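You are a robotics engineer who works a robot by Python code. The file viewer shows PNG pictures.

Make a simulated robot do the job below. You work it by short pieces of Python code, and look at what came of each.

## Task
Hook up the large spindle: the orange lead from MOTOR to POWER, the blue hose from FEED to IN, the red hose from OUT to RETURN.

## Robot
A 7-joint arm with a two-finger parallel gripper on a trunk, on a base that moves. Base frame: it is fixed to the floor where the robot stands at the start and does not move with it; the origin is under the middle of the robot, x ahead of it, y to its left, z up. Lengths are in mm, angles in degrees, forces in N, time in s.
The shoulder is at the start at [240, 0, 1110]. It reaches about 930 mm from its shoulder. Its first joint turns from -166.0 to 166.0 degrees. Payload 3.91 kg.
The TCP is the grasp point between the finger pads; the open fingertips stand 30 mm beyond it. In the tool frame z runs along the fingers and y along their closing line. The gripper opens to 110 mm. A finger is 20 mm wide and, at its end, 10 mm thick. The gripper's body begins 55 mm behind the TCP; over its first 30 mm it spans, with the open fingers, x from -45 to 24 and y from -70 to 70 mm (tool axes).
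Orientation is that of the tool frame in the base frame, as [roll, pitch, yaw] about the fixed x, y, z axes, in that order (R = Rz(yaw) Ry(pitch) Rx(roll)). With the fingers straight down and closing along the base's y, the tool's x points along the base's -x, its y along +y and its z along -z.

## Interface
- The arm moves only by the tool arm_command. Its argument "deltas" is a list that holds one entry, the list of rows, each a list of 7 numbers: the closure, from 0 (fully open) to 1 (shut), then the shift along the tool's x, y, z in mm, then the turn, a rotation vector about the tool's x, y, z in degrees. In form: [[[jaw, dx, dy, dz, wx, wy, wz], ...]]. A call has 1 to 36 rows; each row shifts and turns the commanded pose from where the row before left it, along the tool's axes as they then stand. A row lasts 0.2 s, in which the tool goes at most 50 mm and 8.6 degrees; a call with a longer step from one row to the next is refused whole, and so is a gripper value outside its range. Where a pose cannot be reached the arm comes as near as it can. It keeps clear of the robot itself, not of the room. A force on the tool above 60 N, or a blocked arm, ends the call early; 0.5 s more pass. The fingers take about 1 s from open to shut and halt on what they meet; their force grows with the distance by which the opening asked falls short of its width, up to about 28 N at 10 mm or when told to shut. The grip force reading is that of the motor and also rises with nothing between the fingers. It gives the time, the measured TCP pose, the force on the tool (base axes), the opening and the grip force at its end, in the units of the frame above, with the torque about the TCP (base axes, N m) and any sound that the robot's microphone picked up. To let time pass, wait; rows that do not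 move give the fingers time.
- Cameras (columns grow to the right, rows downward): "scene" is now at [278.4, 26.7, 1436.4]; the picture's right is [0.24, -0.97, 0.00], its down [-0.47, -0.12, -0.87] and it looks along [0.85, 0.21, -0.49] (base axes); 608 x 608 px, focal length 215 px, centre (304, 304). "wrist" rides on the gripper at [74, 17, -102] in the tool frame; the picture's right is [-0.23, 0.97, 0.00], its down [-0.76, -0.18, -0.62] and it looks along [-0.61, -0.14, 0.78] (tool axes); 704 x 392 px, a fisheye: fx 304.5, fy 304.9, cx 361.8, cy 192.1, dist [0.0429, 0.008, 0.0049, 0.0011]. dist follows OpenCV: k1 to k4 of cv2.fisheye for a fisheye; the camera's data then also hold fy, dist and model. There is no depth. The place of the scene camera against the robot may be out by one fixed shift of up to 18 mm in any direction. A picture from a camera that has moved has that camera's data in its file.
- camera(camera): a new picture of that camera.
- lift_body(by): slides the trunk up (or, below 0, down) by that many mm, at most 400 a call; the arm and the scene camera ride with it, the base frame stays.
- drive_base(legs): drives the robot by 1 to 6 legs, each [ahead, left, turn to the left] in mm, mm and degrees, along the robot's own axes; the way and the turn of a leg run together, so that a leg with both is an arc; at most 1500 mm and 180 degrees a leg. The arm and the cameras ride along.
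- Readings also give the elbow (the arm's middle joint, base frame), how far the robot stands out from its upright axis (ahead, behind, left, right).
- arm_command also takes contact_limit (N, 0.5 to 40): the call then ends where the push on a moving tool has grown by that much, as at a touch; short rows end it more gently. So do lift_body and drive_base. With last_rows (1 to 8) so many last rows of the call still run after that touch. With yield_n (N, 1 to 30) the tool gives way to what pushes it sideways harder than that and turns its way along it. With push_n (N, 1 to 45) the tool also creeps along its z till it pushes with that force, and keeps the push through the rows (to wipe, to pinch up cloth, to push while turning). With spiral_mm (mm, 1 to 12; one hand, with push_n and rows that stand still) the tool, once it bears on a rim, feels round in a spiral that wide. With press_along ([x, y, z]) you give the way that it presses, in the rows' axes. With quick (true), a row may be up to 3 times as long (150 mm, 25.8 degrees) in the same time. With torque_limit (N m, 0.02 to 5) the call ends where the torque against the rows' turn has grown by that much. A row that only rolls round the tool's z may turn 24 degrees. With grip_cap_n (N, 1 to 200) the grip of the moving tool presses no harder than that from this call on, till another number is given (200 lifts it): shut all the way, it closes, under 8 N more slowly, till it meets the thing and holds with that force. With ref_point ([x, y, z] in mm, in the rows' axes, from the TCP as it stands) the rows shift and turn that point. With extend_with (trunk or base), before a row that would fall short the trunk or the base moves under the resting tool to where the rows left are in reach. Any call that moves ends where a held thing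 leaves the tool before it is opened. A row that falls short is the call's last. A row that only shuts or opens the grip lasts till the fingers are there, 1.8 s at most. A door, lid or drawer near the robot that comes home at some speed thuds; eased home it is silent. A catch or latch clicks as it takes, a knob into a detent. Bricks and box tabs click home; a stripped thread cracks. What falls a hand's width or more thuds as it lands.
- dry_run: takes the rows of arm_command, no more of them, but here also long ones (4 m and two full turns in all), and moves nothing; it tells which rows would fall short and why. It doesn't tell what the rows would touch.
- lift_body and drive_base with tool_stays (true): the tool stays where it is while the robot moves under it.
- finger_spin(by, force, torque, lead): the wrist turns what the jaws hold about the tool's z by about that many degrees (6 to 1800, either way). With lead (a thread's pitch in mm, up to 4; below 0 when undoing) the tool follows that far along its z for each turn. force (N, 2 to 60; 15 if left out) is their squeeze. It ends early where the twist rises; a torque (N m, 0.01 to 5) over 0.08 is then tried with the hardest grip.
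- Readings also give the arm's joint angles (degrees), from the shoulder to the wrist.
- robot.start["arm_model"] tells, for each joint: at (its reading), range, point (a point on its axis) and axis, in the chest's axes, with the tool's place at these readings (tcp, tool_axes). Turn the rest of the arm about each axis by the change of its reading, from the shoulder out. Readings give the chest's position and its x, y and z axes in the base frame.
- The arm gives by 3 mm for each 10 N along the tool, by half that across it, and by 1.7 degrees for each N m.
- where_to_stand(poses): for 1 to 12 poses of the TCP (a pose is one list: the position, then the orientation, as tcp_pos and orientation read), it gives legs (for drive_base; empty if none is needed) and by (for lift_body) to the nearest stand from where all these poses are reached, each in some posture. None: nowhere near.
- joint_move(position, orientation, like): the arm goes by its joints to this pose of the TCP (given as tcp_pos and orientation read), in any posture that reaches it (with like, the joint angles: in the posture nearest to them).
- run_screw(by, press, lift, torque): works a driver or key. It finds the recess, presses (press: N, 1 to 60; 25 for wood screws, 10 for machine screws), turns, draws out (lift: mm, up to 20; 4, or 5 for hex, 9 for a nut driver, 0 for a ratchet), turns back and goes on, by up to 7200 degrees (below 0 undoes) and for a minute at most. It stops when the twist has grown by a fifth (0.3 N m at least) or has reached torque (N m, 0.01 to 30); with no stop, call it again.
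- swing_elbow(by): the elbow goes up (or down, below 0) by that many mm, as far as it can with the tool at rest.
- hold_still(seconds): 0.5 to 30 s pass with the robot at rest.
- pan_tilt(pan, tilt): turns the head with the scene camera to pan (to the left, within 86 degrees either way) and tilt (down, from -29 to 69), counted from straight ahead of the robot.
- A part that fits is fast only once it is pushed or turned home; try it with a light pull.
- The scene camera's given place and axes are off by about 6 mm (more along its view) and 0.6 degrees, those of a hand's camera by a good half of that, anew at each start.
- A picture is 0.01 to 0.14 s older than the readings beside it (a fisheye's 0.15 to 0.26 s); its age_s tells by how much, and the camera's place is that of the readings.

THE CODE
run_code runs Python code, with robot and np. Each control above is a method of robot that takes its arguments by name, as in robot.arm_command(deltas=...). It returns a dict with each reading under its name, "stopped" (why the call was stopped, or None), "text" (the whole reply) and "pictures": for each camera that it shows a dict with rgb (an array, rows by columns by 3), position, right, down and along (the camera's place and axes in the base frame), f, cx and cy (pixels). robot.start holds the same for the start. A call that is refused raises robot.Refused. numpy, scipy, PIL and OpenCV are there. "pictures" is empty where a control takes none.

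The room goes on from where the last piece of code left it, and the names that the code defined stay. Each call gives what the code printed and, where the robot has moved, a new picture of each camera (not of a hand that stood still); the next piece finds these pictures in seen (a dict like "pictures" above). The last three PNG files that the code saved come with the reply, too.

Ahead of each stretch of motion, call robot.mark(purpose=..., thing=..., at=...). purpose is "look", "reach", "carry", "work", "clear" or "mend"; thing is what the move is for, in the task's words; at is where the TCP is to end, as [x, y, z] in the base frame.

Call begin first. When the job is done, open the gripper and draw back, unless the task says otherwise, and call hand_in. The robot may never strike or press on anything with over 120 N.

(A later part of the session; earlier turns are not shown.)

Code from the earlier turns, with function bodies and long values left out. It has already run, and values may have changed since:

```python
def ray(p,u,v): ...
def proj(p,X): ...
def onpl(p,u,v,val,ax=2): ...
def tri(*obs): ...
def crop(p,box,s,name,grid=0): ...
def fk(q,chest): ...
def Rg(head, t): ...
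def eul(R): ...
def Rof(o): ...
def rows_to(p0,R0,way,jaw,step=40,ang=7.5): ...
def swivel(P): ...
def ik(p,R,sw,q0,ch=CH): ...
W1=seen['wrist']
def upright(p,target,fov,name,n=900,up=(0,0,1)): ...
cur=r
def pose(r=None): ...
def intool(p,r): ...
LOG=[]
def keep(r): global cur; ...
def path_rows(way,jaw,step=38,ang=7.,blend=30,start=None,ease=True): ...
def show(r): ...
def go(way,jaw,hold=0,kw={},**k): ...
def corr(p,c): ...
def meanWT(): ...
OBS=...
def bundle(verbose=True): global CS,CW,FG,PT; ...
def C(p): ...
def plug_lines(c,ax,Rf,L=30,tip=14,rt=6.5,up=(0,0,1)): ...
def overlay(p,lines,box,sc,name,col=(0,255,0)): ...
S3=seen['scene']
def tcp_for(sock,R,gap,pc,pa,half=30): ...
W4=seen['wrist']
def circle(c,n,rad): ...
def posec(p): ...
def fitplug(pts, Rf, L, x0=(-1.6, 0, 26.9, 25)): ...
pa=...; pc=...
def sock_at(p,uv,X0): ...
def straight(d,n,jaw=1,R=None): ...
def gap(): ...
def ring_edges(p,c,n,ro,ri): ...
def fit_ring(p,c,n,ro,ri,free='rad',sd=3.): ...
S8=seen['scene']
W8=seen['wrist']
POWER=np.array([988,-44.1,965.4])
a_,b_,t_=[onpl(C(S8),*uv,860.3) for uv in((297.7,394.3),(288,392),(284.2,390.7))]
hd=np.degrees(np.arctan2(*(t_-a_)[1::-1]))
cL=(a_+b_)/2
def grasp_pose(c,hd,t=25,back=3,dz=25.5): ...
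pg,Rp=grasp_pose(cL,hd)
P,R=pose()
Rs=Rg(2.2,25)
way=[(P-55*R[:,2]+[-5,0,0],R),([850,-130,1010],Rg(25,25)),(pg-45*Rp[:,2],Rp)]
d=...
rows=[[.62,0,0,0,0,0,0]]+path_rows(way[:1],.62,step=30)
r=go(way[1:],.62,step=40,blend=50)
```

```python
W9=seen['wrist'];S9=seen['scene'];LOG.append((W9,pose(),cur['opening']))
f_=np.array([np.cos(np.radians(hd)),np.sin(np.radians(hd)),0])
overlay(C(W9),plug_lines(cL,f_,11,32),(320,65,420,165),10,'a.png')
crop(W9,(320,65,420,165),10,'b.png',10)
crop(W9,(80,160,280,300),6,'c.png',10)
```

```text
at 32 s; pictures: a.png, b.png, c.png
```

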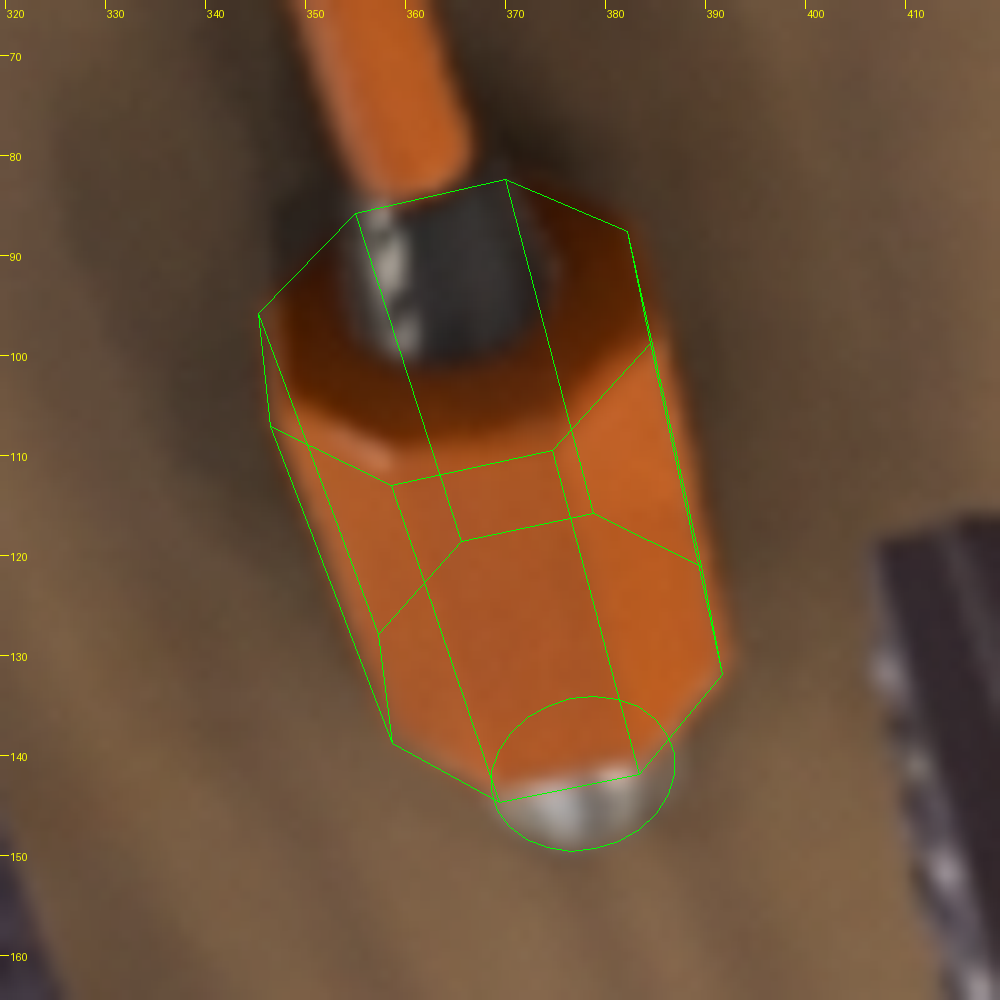

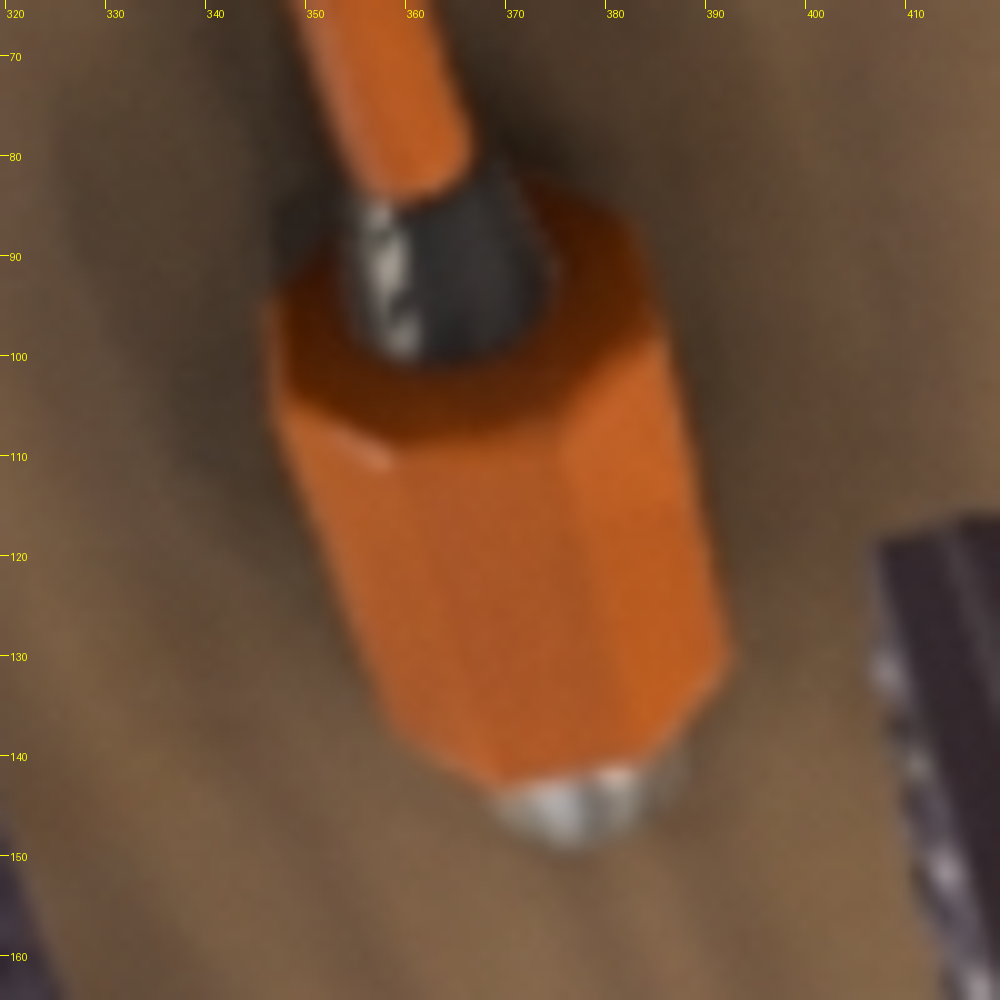

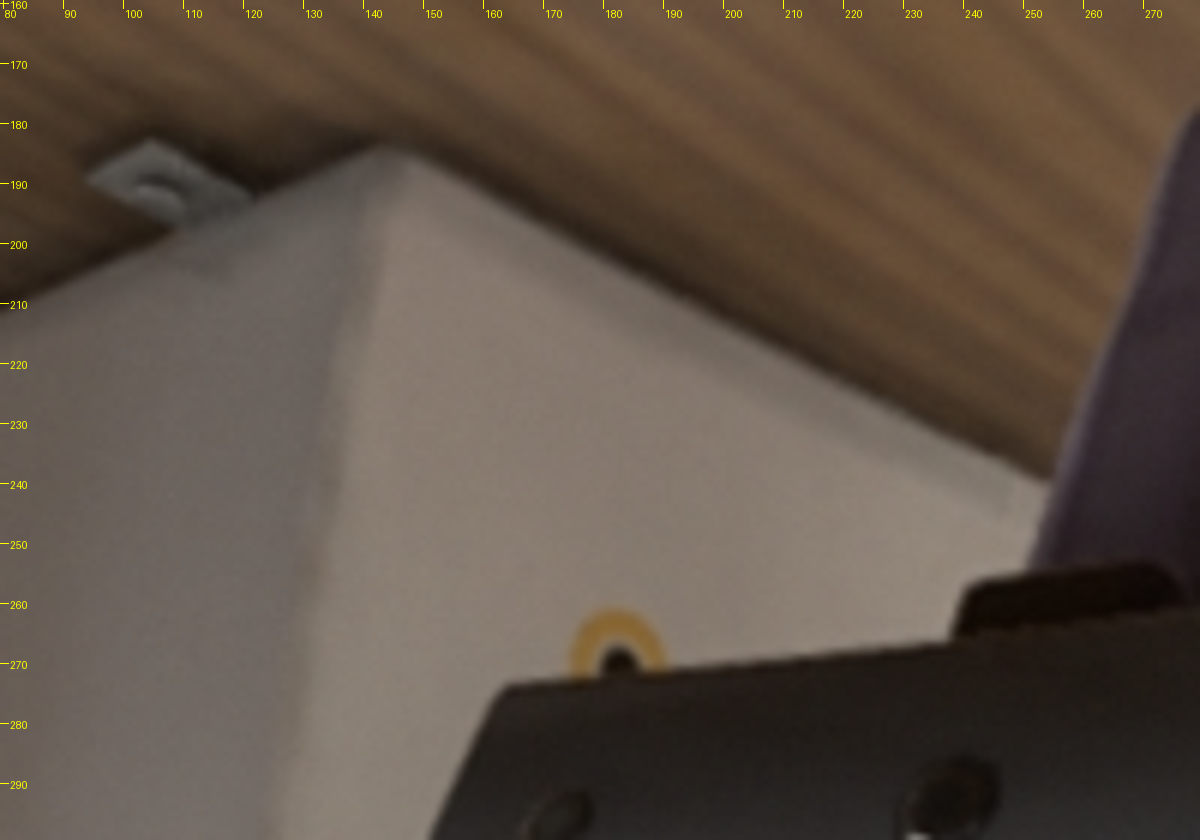

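```python
cL2=cL-f_*1.8+[-.3,0,0]
pg,Rp=grasp_pose(cL2,hd)
robot.mark(purpose="reach",thing="orange lead",at=pg.tolist())
r=go([(pg,Rp)],.62,step=22)
assert r['stopped'] is None and abs(r['wrist_force'][2])<6
r=keep(robot.arm_command(deltas=[[[1,0,0,0,0,0,0]]]));show(r)
assert 19<r['opening']<24
P,R=pose();pm=tcp_for(POWER,Rs,45,pc,pa)
robot.mark(purpose="carry",thing="orange lead",at=tcp_for(POWER,Rs,-13,pc,pa).tolist())
r=go([(P+[3,-5,60],Rg(82,25)),(pm+[-35,30,5],Rg(22,25)),(pm,Rs)],1,step=34,ang=6.5,blend=30)
```

```text
t 33.6 stopped None tcp [771.5, 165.4, 884.3] [179.8, 24.8, -93.1] F [0.4, -0.6, -0.6] T [-0.01, 0.02, -0.02] open 42.1 ff 0.1 q [-63.2, 95.2, 99.8, 108.9, -73.7, -96.1, -132.9] elbow [493.3, 302.5, 1136.6]
   | joints allow a turn about the tool's z of: [300.0, -40.0]
t 34.8 stopped None tcp [771.6, 165.2, 884.7] [179.8, 24.8, -93.1] F [0.4, 0.3, 0.6] T [-0.02, 0.0, 0.01] open 21.4 ff 27.3 q [-63.2, 95.2, 99.8, 108.9, -73.6, -96.1, -132.8] elbow [493.3, 302.5, 1136.6]
   | mean force: [-0.27, -0.39, 0.27]
   | joints allow a turn about the tool's z of: [300.0, -40.0]
t 38.6 stopped None tcp [897.5, -48.5, 987.5] [180.0, 25.1, -177.9] F [1.1, 0.1, -0.5] T [0.03, -0.05, 0.01] open 21.4 ff 28.1 q [-44.6, 98.7, 88.5, 100.1, -77.1, -76.8, -60.2] elbow [581.2, 224.5, 1166.4]
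   | joints allow a turn about the tool's z of: [230.0, -130.0]
at 39 s; pictures: scene, wrist
```

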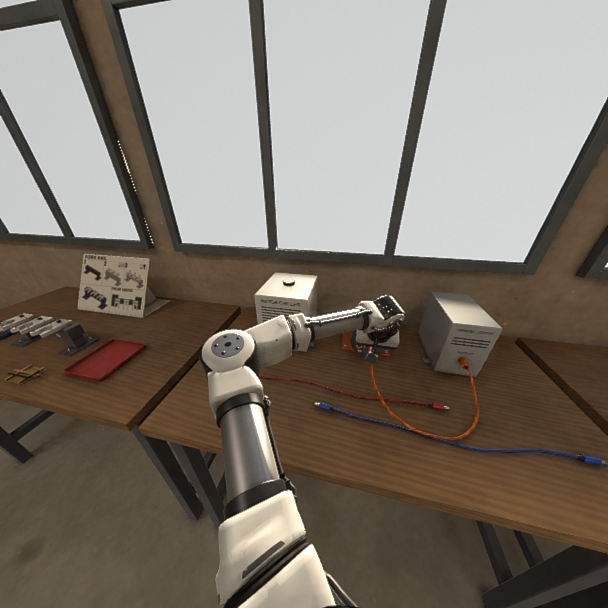

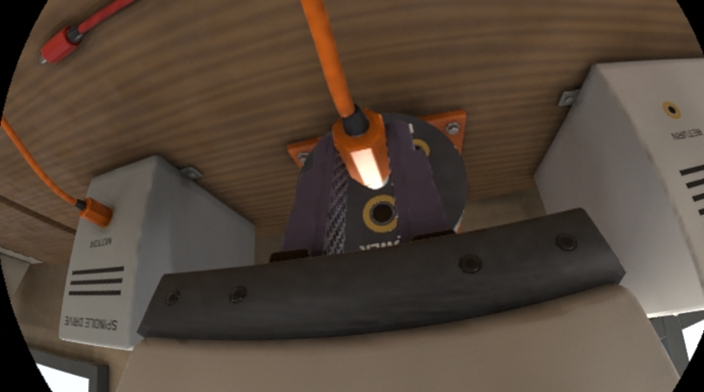

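```python
W10=seen['wrist'];S10=seen['scene'];LOG.append((W10,pose(),cur['opening']))
nS=[1,.038,0]
cP=fit_ring(W10,POWER,nS,13.85,9.3);cP2=fit_ring(W10,POWER,nS,13.85,9.3,free='depth',sd=10)
P,R=posec(W10)
overlay(C(W10),plug_lines(P+R@pc,R@pa,11,32)+[circle(cP,nS,7),circle(cP,nS,13.85)],(320,95,420,245),8,'a.png')
crop(W10,(320,95,420,205),10,'b.png',10)
crop(W10,(580,50,704,170),8,'c.png',10)
```

```text
ring [988.2 -49.8 965.7] radii [14.07, 9.25] n 91 med res 0.05 uv [381.9 212.8]
ring [985.3 -49.6 966.9] radii [13.85, 9.13] n 90 med res 0.05 uv [381.9 212.8]
at 39 s; pictures: a.png, b.png, c.png
```

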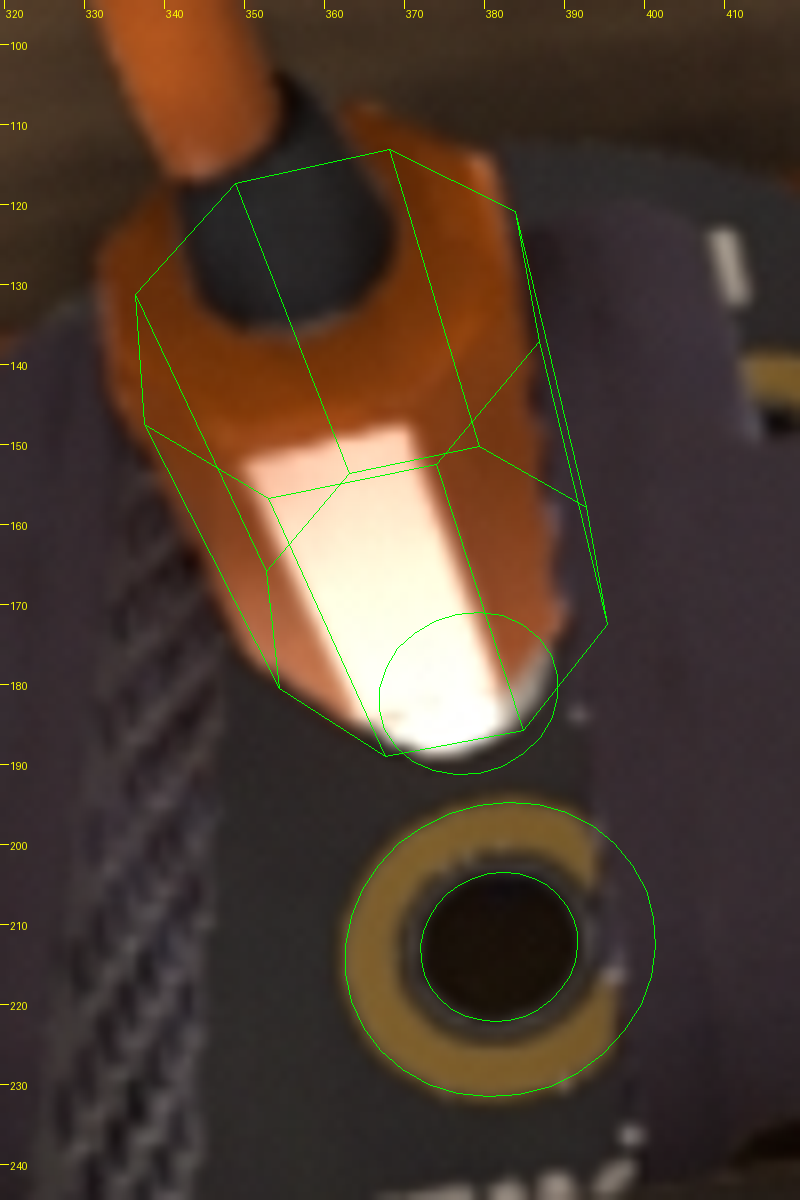

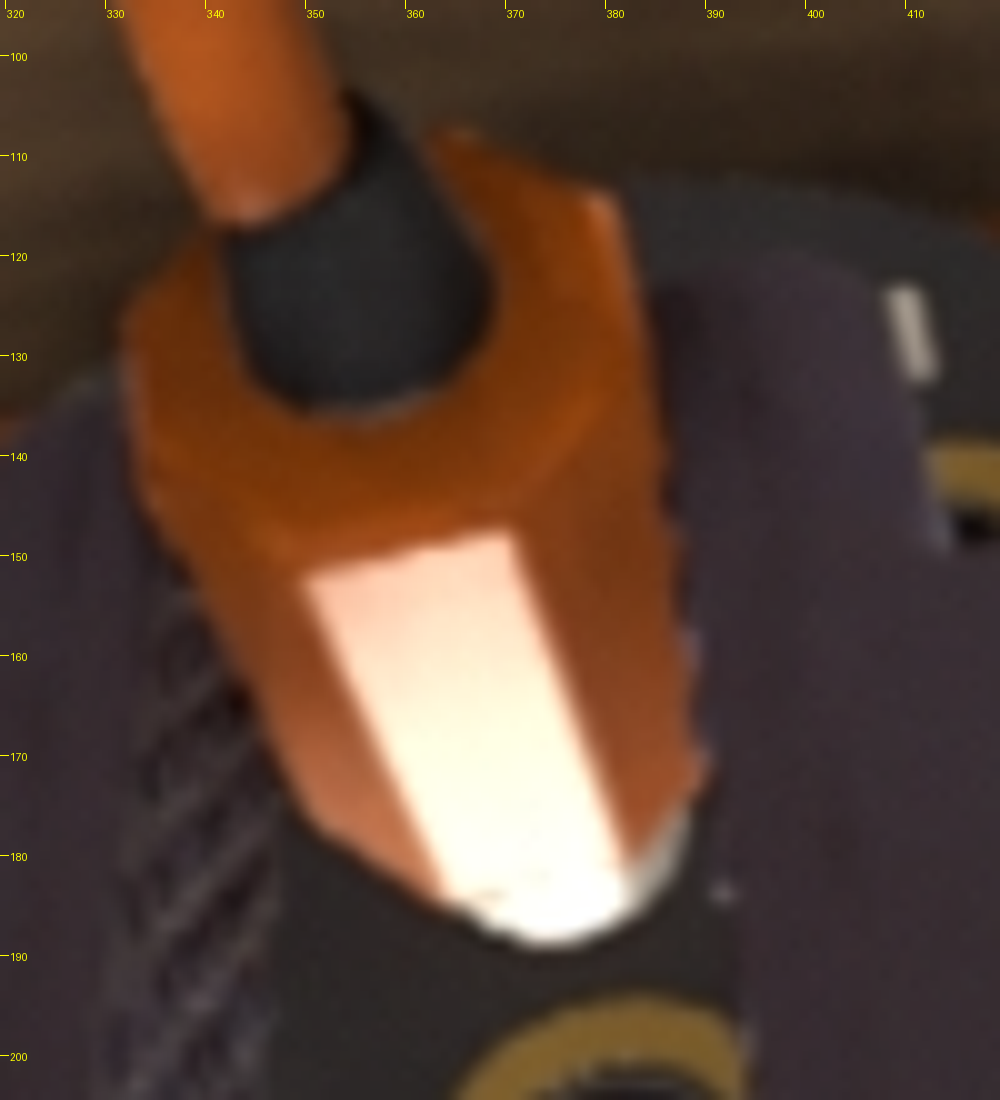

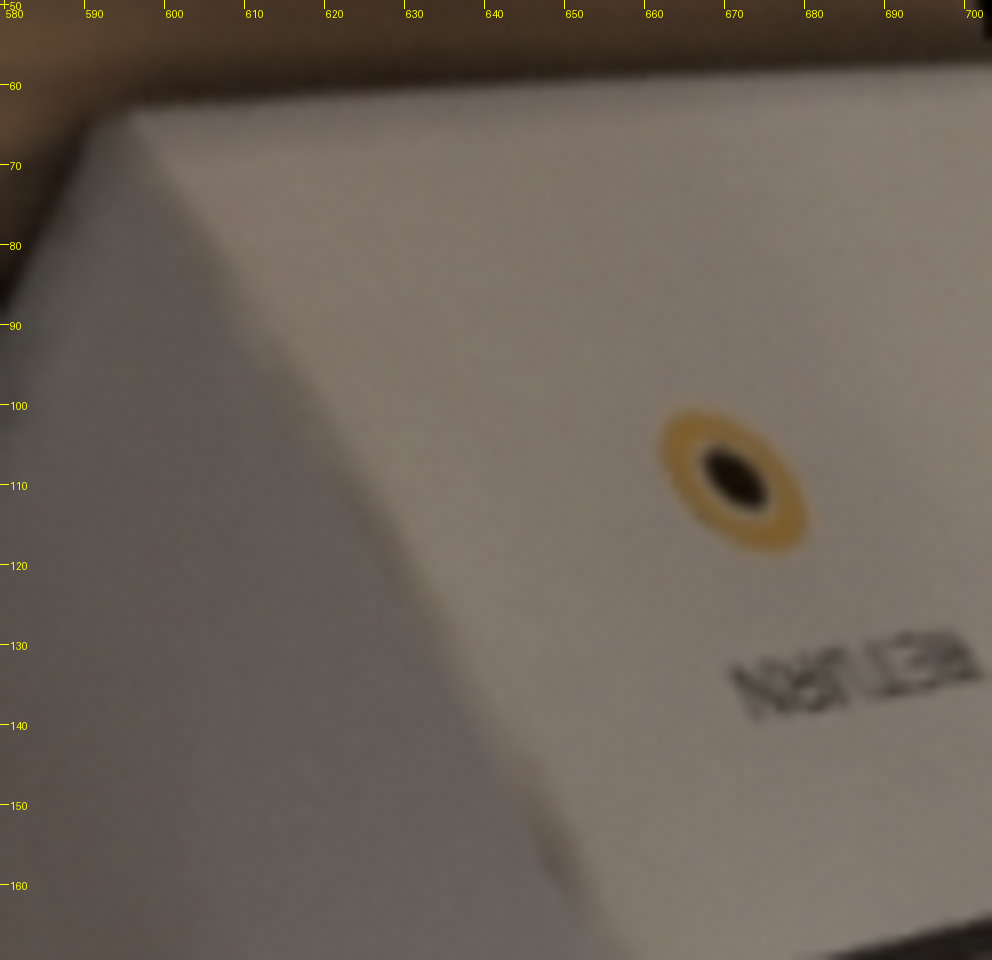

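```python
pc2,pa2=fitplug([(-1,112.5,349,151),(-1,67.5,370.3,146.5),(-1,202.5,331.7,125),(-1,157.5,333.5,143),(-1,-22.5,380.5,113.5),(-1,22.5,383,130),(1,112.5,364,185.5),(1,67.5,382,182),(1,157.5,351,177)],11,32,x0=(-2,0,28,25))
pc,pa=pc2,pa2
SK=(cP+cP2)/2;P,R=posec(W10)
tip=P+R@(pc+pa*30);print(SK-tip,np.round(R@pa,3).tolist())
ax=np.array(nS)/np.linalg.norm(nS)
d=SK-ax*5-tip;print(d)
robot.mark(purpose="work",thing="orange lead into POWER",at=(P+d+ax*18).tolist())
r=keep(robot.arm_command(deltas=[straight(d,3,R=R)]));show(r);gap()
r=keep(robot.arm_command(deltas=[straight(ax*18,6,R=R)],contact_limit=8));show(r);gap()
```

```text
plug [ 0.4 -0.5 26.4 24.6] res [-0.5 -0.3 -0.5 -0.4 -0.3 -0.3  0.7  0.5 -0.6 -2.  -0.1  1.9  0.5  1.3
  0.5 -0.4  0.1 -0.2 -0.  -0.5  1.6 -1.1]
[47.6 -2.2  2.1] [0.999, 0.036, 0.011]
[42.6 -2.4  2.1]
t 39.7 stopped None tcp [940.5, -50.2, 992.2] [180.0, 25.2, -177.7] F [-0.4, -1.0, -0.1] T [-0.01, 0.01, 0.0] open 21.4 ff 28.4 q [-39.9, 98.3, 89.0, 90.0, -77.9, -75.9, -54.9] elbow [596.1, 201.8, 1165.1]
   | joints allow a turn about the tool's z of: [220.0, -120.0]
tip to socket [ 5.3 -0.6 -2.1]
t 41.2 stopped stopped in row 5: the force on the tool changed by as much as was asked; the commanded pose now lies on the row's line, as far along as the tool got tcp [945.7, -50.5, 991.5] [180.0, 24.9, -177.9] F [-3.8, 0.1, 0.3] T [-0.04, 0.02, -0.05] open 21.4 ff 27.8 q [-38.8, 97.9, 88.8, 87.9, -78.0, -76.3, -53.7] elbow [601.2, 194.7, 1163.0]
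   | joints allow a turn about the tool's z of: [220.0, -120.0]
   | stopped in row 5: the force on the tool changed by as much as was asked; the commanded pose now lies on the row's line, as far along as the tool got
tip to socket [ 0.3 -0.2 -1.2]
at 41 s; pictures: scene, wrist
```

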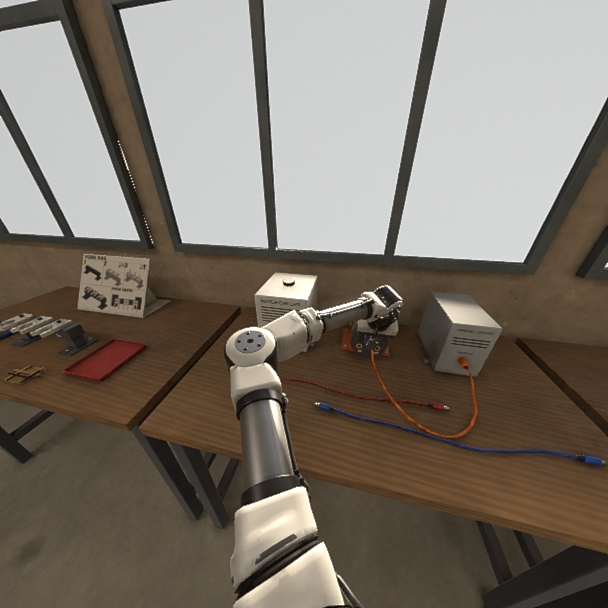

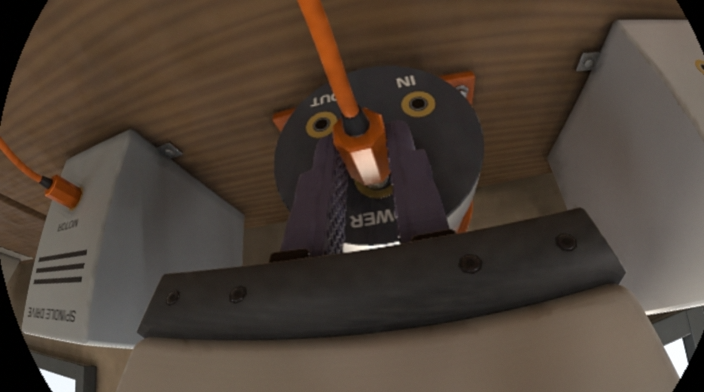

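```python
W11=seen['wrist'];S11=seen['scene'];LOG.append((W11,pose(),cur['opening']))
P,R=posec(W11);tip=P+R@(pc+pa*30);print(P,tip)
c11=fit_ring(W11,SK,nS,13.85,9.3);print(c11-tip)
cI=fit_ring(W11,onpl(C(W11),418,104,985.5,0),nS,10.8,6.3);cO=fit_ring(W11,onpl(C(W11),322,124.5,988,0),nS,10.8,6.3);print((cI+cO)/2)
overlay(C(W11),plug_lines(P+R@pc,R@pa,11,32)+[circle(c11,nS,7),circle(c11,nS,13.85)],(320,125,420,225),10,'a.png')
crop(W11,(320,125,420,225),10,'b.png',10)
```

```text
[946.9 -51.  991.7] [987.7 -49.8 967.7]
ring [986.7 -48.3 967.1] radii [13.66, 9.33] n 26 med res 0.05 uv [377.8 175.3]
[-1.   1.6 -0.6]
ring [985.5 -16.2 920.9] radii [10.76, 6.01] n 118 med res 0.05 uv [417.8 103.3]
ring [988.  -80.1 920.7] radii [10.77, 5.9] n 102 med res 0.04 uv [321.  123.9]
[986.8 -48.1 920.8]
at 41 s; pictures: a.png, b.png
```

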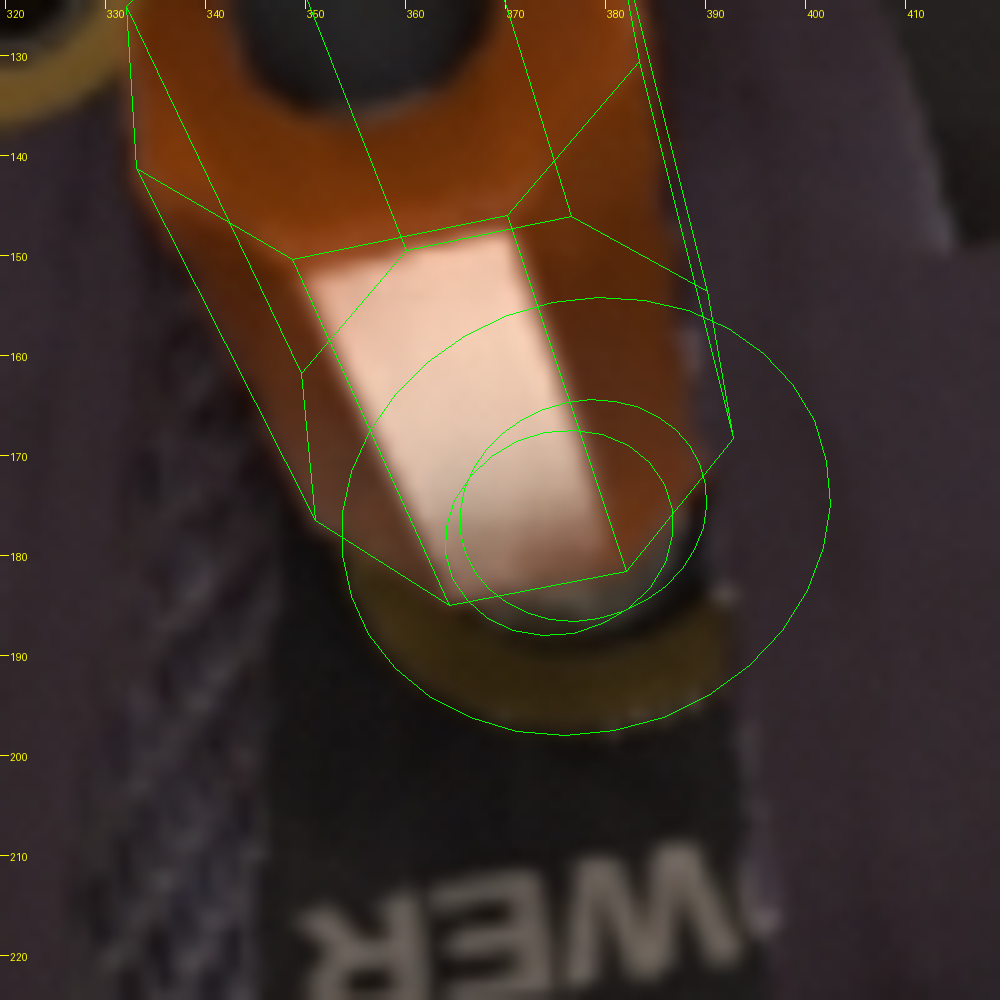

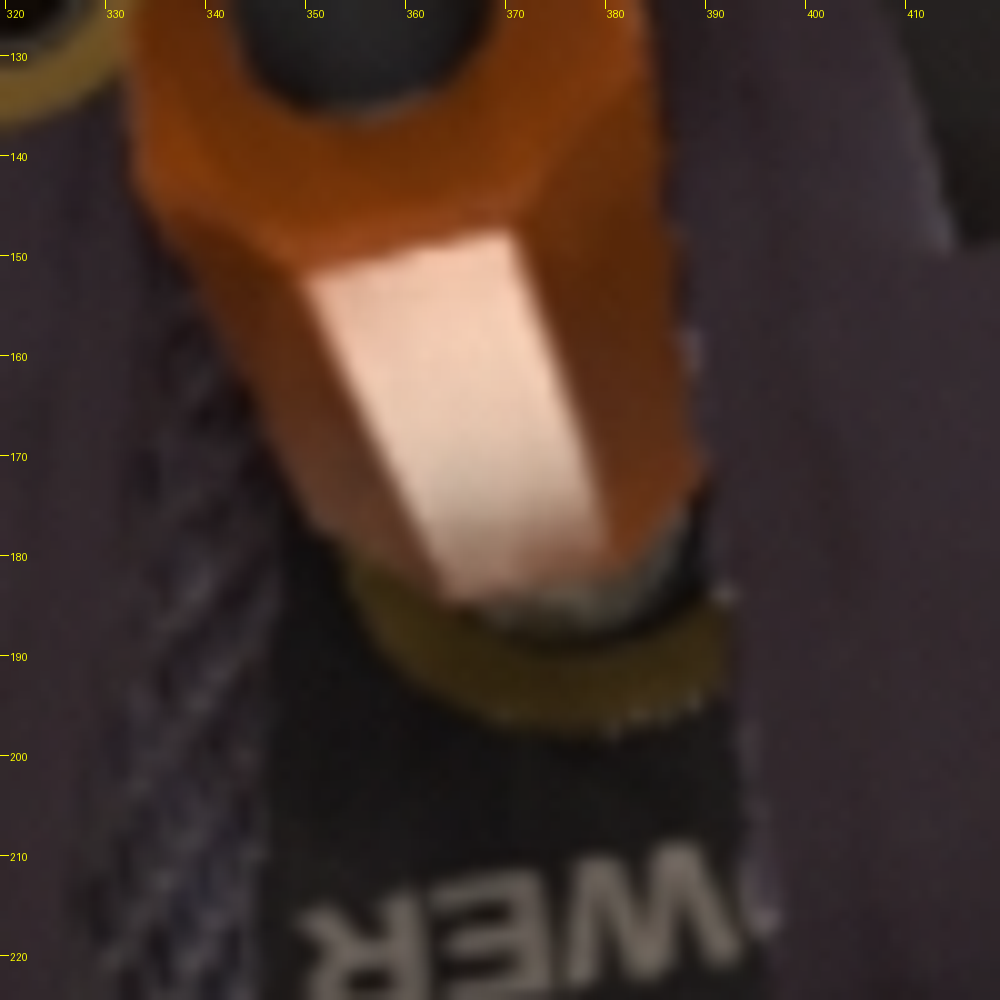

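```python
SK=c11
rows=straight([-2,0,0],1,R=R)+straight([0,1.5,-1.2],1,R=R)+straight(ax*15,6,R=R)
r=keep(robot.arm_command(deltas=[rows],contact_limit=9));show(r);gap()
```

```text
t 43.6 stopped stopped in row 8: the force on the tool changed by as much as was asked; the commanded pose now lies on the row's line, as far along as the tool got tcp [957.4, -49.1, 989.1] [179.8, 24.7, -178.1] F [-0.7, 0.9, -1.0] T [0.02, 0.05, 0.0] open 21.4 ff 27.9 q [-37.7, 97.3, 88.7, 85.4, -77.9, -76.4, -51.9] elbow [603.0, 192.4, 1159.9]
   | joints allow a turn about the tool's z of: [220.0, -200.0]
   | stopped in row 8: the force on the tool changed by as much as was asked; the commanded pose now lies on the row's line, as far along as the tool got
tip to socket [-11.4  -0.2   2. ]
at 44 s; pictures: scene, wrist
```

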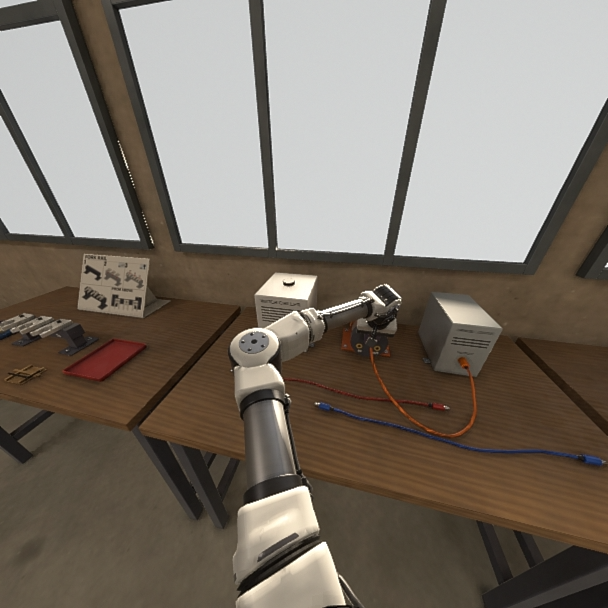

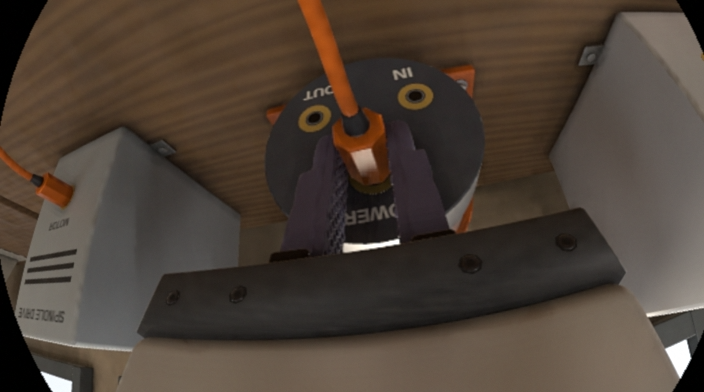

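```python
r=keep(robot.arm_command(deltas=[straight(ax*11,6,R=R)],contact_limit=28));show(r);gap()
snapped='heard' in r['text']
```

```text
t 45.1 stopped None tcp [961.6, -48.0, 989.9] [179.9, 24.4, -178.2] F [-20.6, -2.1, -1.8] T [-0.04, 0.38, -0.01] open 21.4 ff 28.3 q [-36.9, 96.9, 88.5, 83.3, -78.2, -76.5, -50.3] elbow [605.2, 186.2, 1156.5]
   | joints allow a turn about the tool's z of: [220.0, -200.0]
   | heard: snap
tip to socket [-15.5  -1.1   1.5]
at 45 s; pictures: scene, wrist
```

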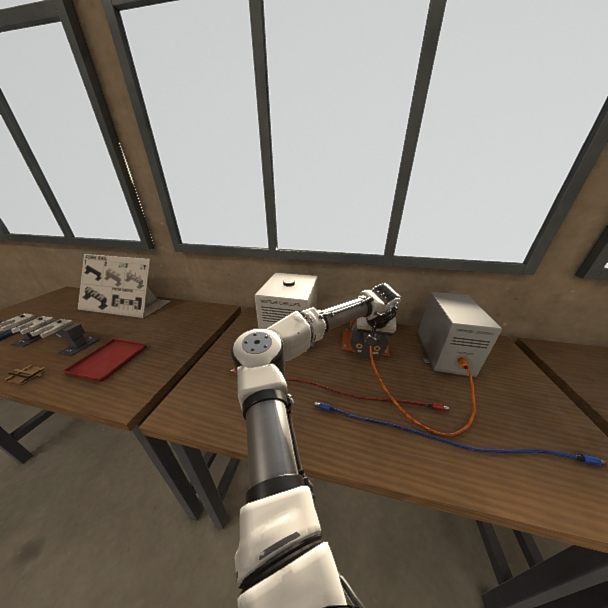

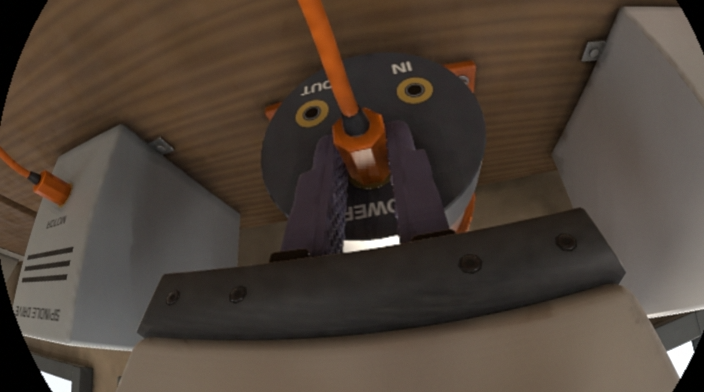

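```python
rows=straight(-ax*9,4,R=R)+[[1,0,0,0,0,0,0]]*2
r=keep(robot.arm_command(deltas=[rows],contact_limit=29));show(r);gap()
S12=seen['scene'];W12=seen['wrist']
crop(S12,(300,330,608,480),5,'a.png',10)
crop(S12,(300,385,360,425),16,'b.png',5)
OBS['RETURN']+=[(W9,182.5,270.3,.7),(W10,671.3,109.4,.5),(S8,291.4,336.3,.4)]
OBS['FEED']+=[(S8,271.8,333.6,.4)]
OBS['IN']+=[(W11,417.8,103.3,.7),(S8,358.6,345.4,.4)]
OBS['OUT']+=[(W11,321,123.9,.7),(S8,376.5,347.8,.4)]
OBS['POWER']=[(W10,381.9,212.8,.7),(W11,377.8,175.3,1.),(S8,369.3,336.4,.4),(S3,369,327.8,.4)]
OBS['chFR']+=[(W9,144,183.5,1.5),(W10,592,63,1.5)]
bundle()
q=[onpl(C(W9),*uv,850) for uv in((150,186),(254,239.5))];print(q,np.degrees(np.arctan2(*(q[1]-q[0])[1::-1]))-90)
q=[onpl(C(W10),*uv,850) for uv in((598,62.7),(700,57.3))];print(q,np.degrees(np.arctan2(*(q[1]-q[0])[1::-1]))-90)
```

```text
t 46.5 stopped None tcp [962.2, -48.1, 988.7] [-179.9, 25.3, -178.2] F [3.5, -1.7, -0.5] T [-0.02, 0.01, -0.07] open 21.4 ff 27.8 q [-37.6, 96.8, 88.3, 84.8, -77.1, -75.9, -51.3] elbow [605.9, 187.3, 1158.6]
   | mean force: [4.0, -2.19, 0.12]
   | joints allow a turn about the tool's z of: [220.0, -200.0]
tip to socket [-16.5  -0.9   2. ]
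CW [-1.16, -1.74, 2.33, -0.42, -0.47, 0.41] CS [-0.63, -1.72, -1.1, 0.0, -0.3, 0.18] finger [ 1.5 -0.2 -0.1] 
 [ 0.  -0.3 -0.4 -0.1  1.  -0.9 -0.   0.2 -0.7  0.6  0.1  0.1 -0.2  0.7
  0.8 -0.5 -1.2  0.1]
MOTOR [ 998.9 -356.7  920.1] +- [1.1 0.4 0.7] [ 0.8  0.6 -0.1 -0.  -0.2 -0.1]
grayFR [1001.7 -425.3  852.8] +- [1.9 1.4 1.3] [ 0.5  0.4 -0.5 -0.5 -0.4 -0.8  0.2  0.1 -0.5 -0. ]
orR_rear [ 796.6 -346.1  858.1] +- [0.5 0.8 1.1] [-0.1 -0.4  0.1  0.3 -0.8 -0.3]
FEED [977.9 322.1 920.5] +- [3.4 3.  2.6] [ 0.3 -0.5 -0.   0.  -0.6  1.   0.1  0.1]
RETURN [982.9 243.9 919. ] +- [2.  2.1 1.3] [-2.   0.4 -0.3 -0.2 -1.6 -0.2  1.6 -0.9 -0.4 -0.2]
IN [984.7 -15.8 921.3] +- [1.5 0.5 1.4] [-0.1  0.2 -0.   0.   0.   0.2  0.2 -0.   0.   0.1]
blR_rear [ 768.4 -561.7  858.2] +- [1.2 3.1 2. ] [ 2.6 -1.7  0.4  0.1  1.2 -0.4]
orL [771.4 286.4 866.9] +- [5.8 5.2 5.9] [ 0.1 -0.6  0.2 -0.4]
chFL [978.9 381.8 851.6] +- [10.   7.9  7.6] [ 0.  -0.4  0.1 -0.2]
chFR [983.3 183.7 852.8] +- [3.9 3.1 3. ] [-1.8  0.9 -0.3  0.1 -0.6 -0.8  3.4 -0.8]
orR_front [ 797.2 -379.7  859.1] +- [1.2 1.1 1.6] [-0.1 -0.5  0.9  2.2 -0.9 -0.1]
grayFL [ 996.3 -287.9  852.7] +- [5.1 1.3 3.7] [-0.3 -0.3  0.1  0.1]
OUT [987.1 -79.7 920.8] +- [0.7 0.5 0.9] [-0.   0.1  0.1  0.3  0.2 -0.1  0.2  0.1]
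POWER [989.7 -48.8 965.2] +- [4.2 0.6 2.2] [ 1.3 -0.3 -1.3  0.4  0.3  0.1  0.2  0. ]
[array([987.5, 194.6, 850. ]), array([983.5, 370.9, 850. ])] 1.2848924521761234
[array([987.1, 190.8, 850. ]), array([984.2, 358.9, 850. ])] 0.9916146232698537
at 47 s; pictures: scene, wrist, a.png, b.png
```

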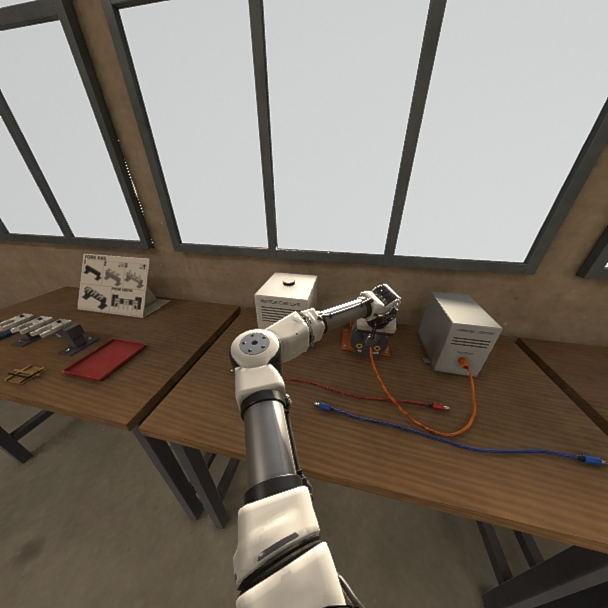

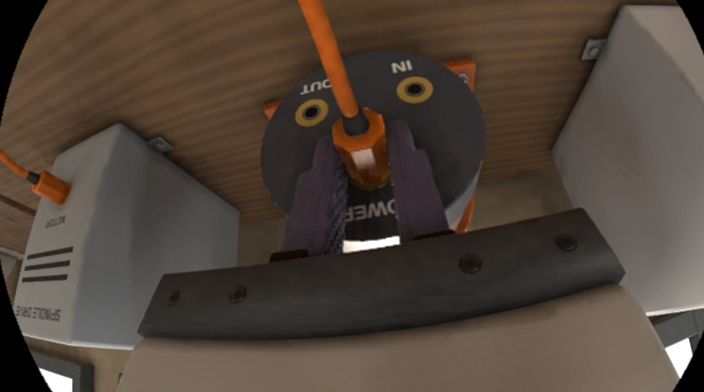

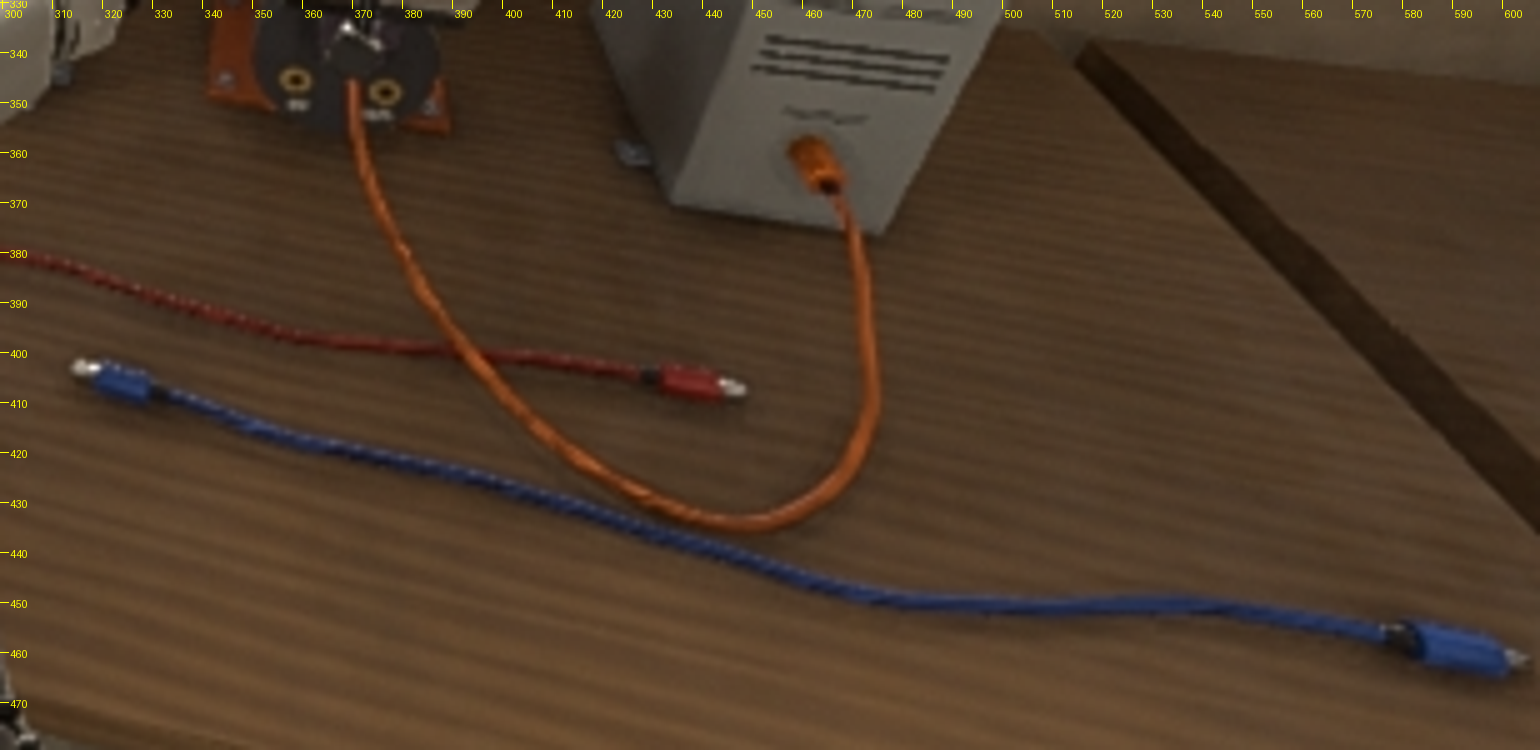

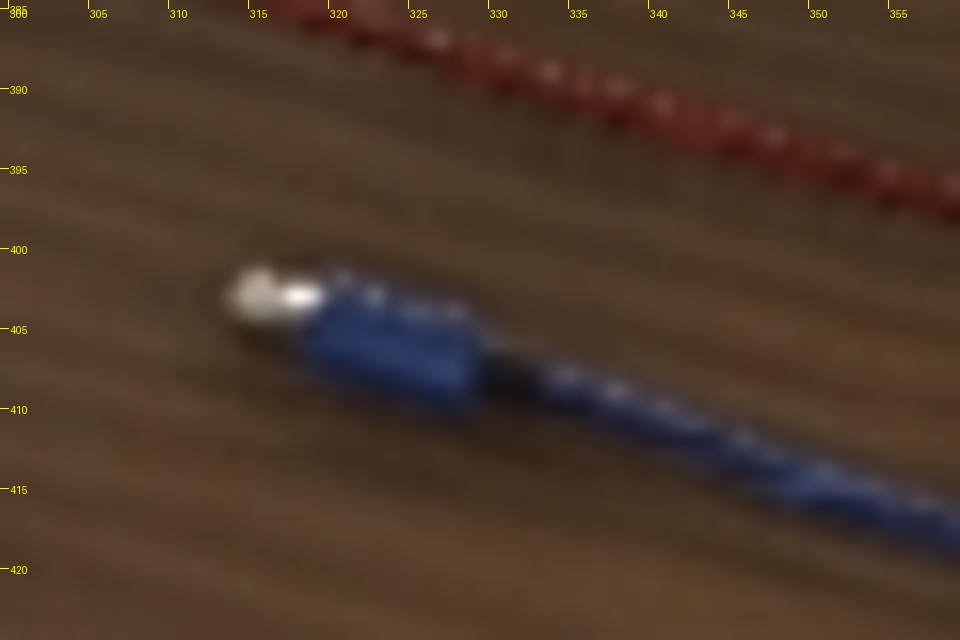

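```python
Sc=C(S12)
print('blue',[onpl(Sc,*uv,853)[:2] for uv in[(333,408.3),(350,415),(400,427),(430,436),(470,448),(540,450),(576,456)]])
print('orange',[onpl(Sc,*uv,854)[:2] for uv in[(410,418),(428,429),(448,434),(466,426),(474,408)]])
a_,b_,t_=[onpl(Sc,*uv,857.3) for uv in((329.2,407.2),(319,404.3),(314,402.7))];print(a_,b_,t_)
hd=np.degrees(np.arctan2(*(t_-a_)[1::-1]));print(hd);cB=(a_+b_)/2
FEED=np.array([983,323,919.5]);RET=np.array([984.5,244,919.5]);Rc=Rg(1.1,25)
pg,Rp=grasp_pose(cB,hd,dz=28)
P,R=pose()
way=[(P-50*R[:,2]+[-5,0,0],R),([830,20,1020],Rg(45,25)),(pg-45*Rp[:,2],Rp)]
d=robot.dry_run(deltas=[rows_to(P,R,way+[(pg,Rp),(pg+[0,0,40],Rp),([740,300,940],Rg(60,25)),(tcp_for(FEED,Rc,45,pc,pa),Rc),(tcp_for(FEED,Rc,-22,pc,pa),Rc)],.62,step=200,ang=30)]);print(d['text'])
```

```text
blue [array([757.2,  45.5]), array([747.6,  -5.4]), array([ 744.7, -142. ]), array([ 737.9, -216.4]), array([ 729.6, -307.5]), array([ 766.5, -476.5]), array([ 771.3, -552.9])]
orange [array([ 778.8, -173.2]), array([ 756.4, -215.4]), array([ 754.5, -264.1]), array([ 790.8, -319.6]), array([ 858.4, -364.5])]
[755.   56.9 857.3] [757.3  88.4 857.3] [759.  104.3 857.3]
85.15220583972209
every row is in reach
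at 47 s; pictures: scene, wrist
```

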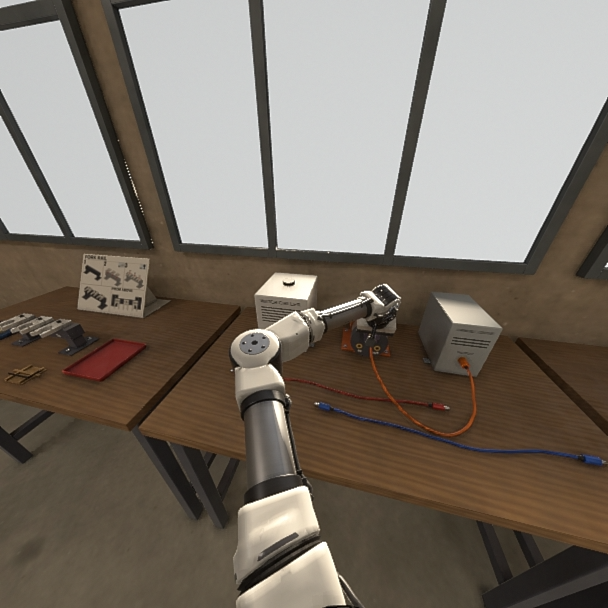

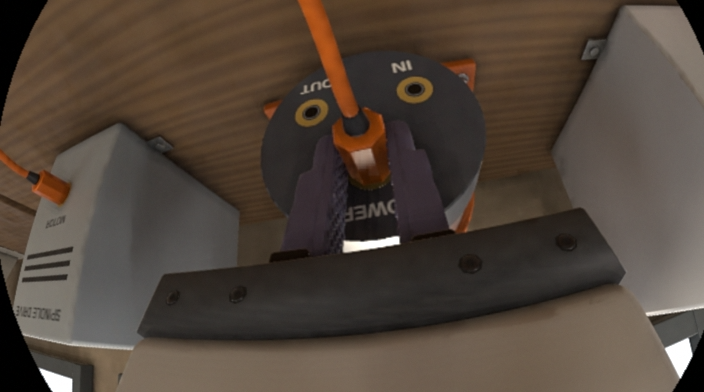

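```python
robot.mark(purpose="clear",thing="orange lead",at=way[0][0].tolist())
rows=[[.66,0,0,0,0,0,0]]+path_rows(way[:1],.66,step=30)
r=keep(robot.arm_command(deltas=[rows]));show(r)
robot.mark(purpose="reach",thing="blue hose",at=pg.tolist())
r=go(way[1:],.66,step=40,blend=50)
W13=robot.camera(camera='wrist')['pictures']['wrist'];LOG.append((W13,pose(),cur['opening']))
f_=np.array([np.cos(np.radians(hd)),np.sin(np.radians(hd)),0])
overlay(C(W13),plug_lines(cB,f_,8,32,15,3.7),(325,65,415,155),11,'a.png')
crop(W13,(325,65,415,155),11,'b.png',10)
```

```text
t 48.9 stopped None tcp [931.9, -48.2, 1033.4] [-179.9, 25.3, -178.2] F [-0.1, -0.4, -0.1] T [-0.01, 0.03, 0.01] open 37.1 ff 0.0 q [-40.6, 100.6, 84.9, 90.3, -80.5, -79.6, -53.4] elbow [587.5, 203.3, 1180.5]
   | joints allow a turn about the tool's z of: [220.0, -120.0]
t 52.1 stopped None tcp [753.9, 38.6, 926.3] [-179.9, 25.2, -94.7] F [-0.3, -0.2, 0.3] T [0.0, 0.02, 0.01] open 37.1 ff 0.0 q [-50.3, 101.4, 97.8, 114.4, -84.1, -99.7, -148.2] elbow [557.0, 251.1, 1179.8]
   | joints allow a turn about the tool's z of: [320.0, -20.0]
at 52 s; pictures: scene, wrist, a.png, b.png
```

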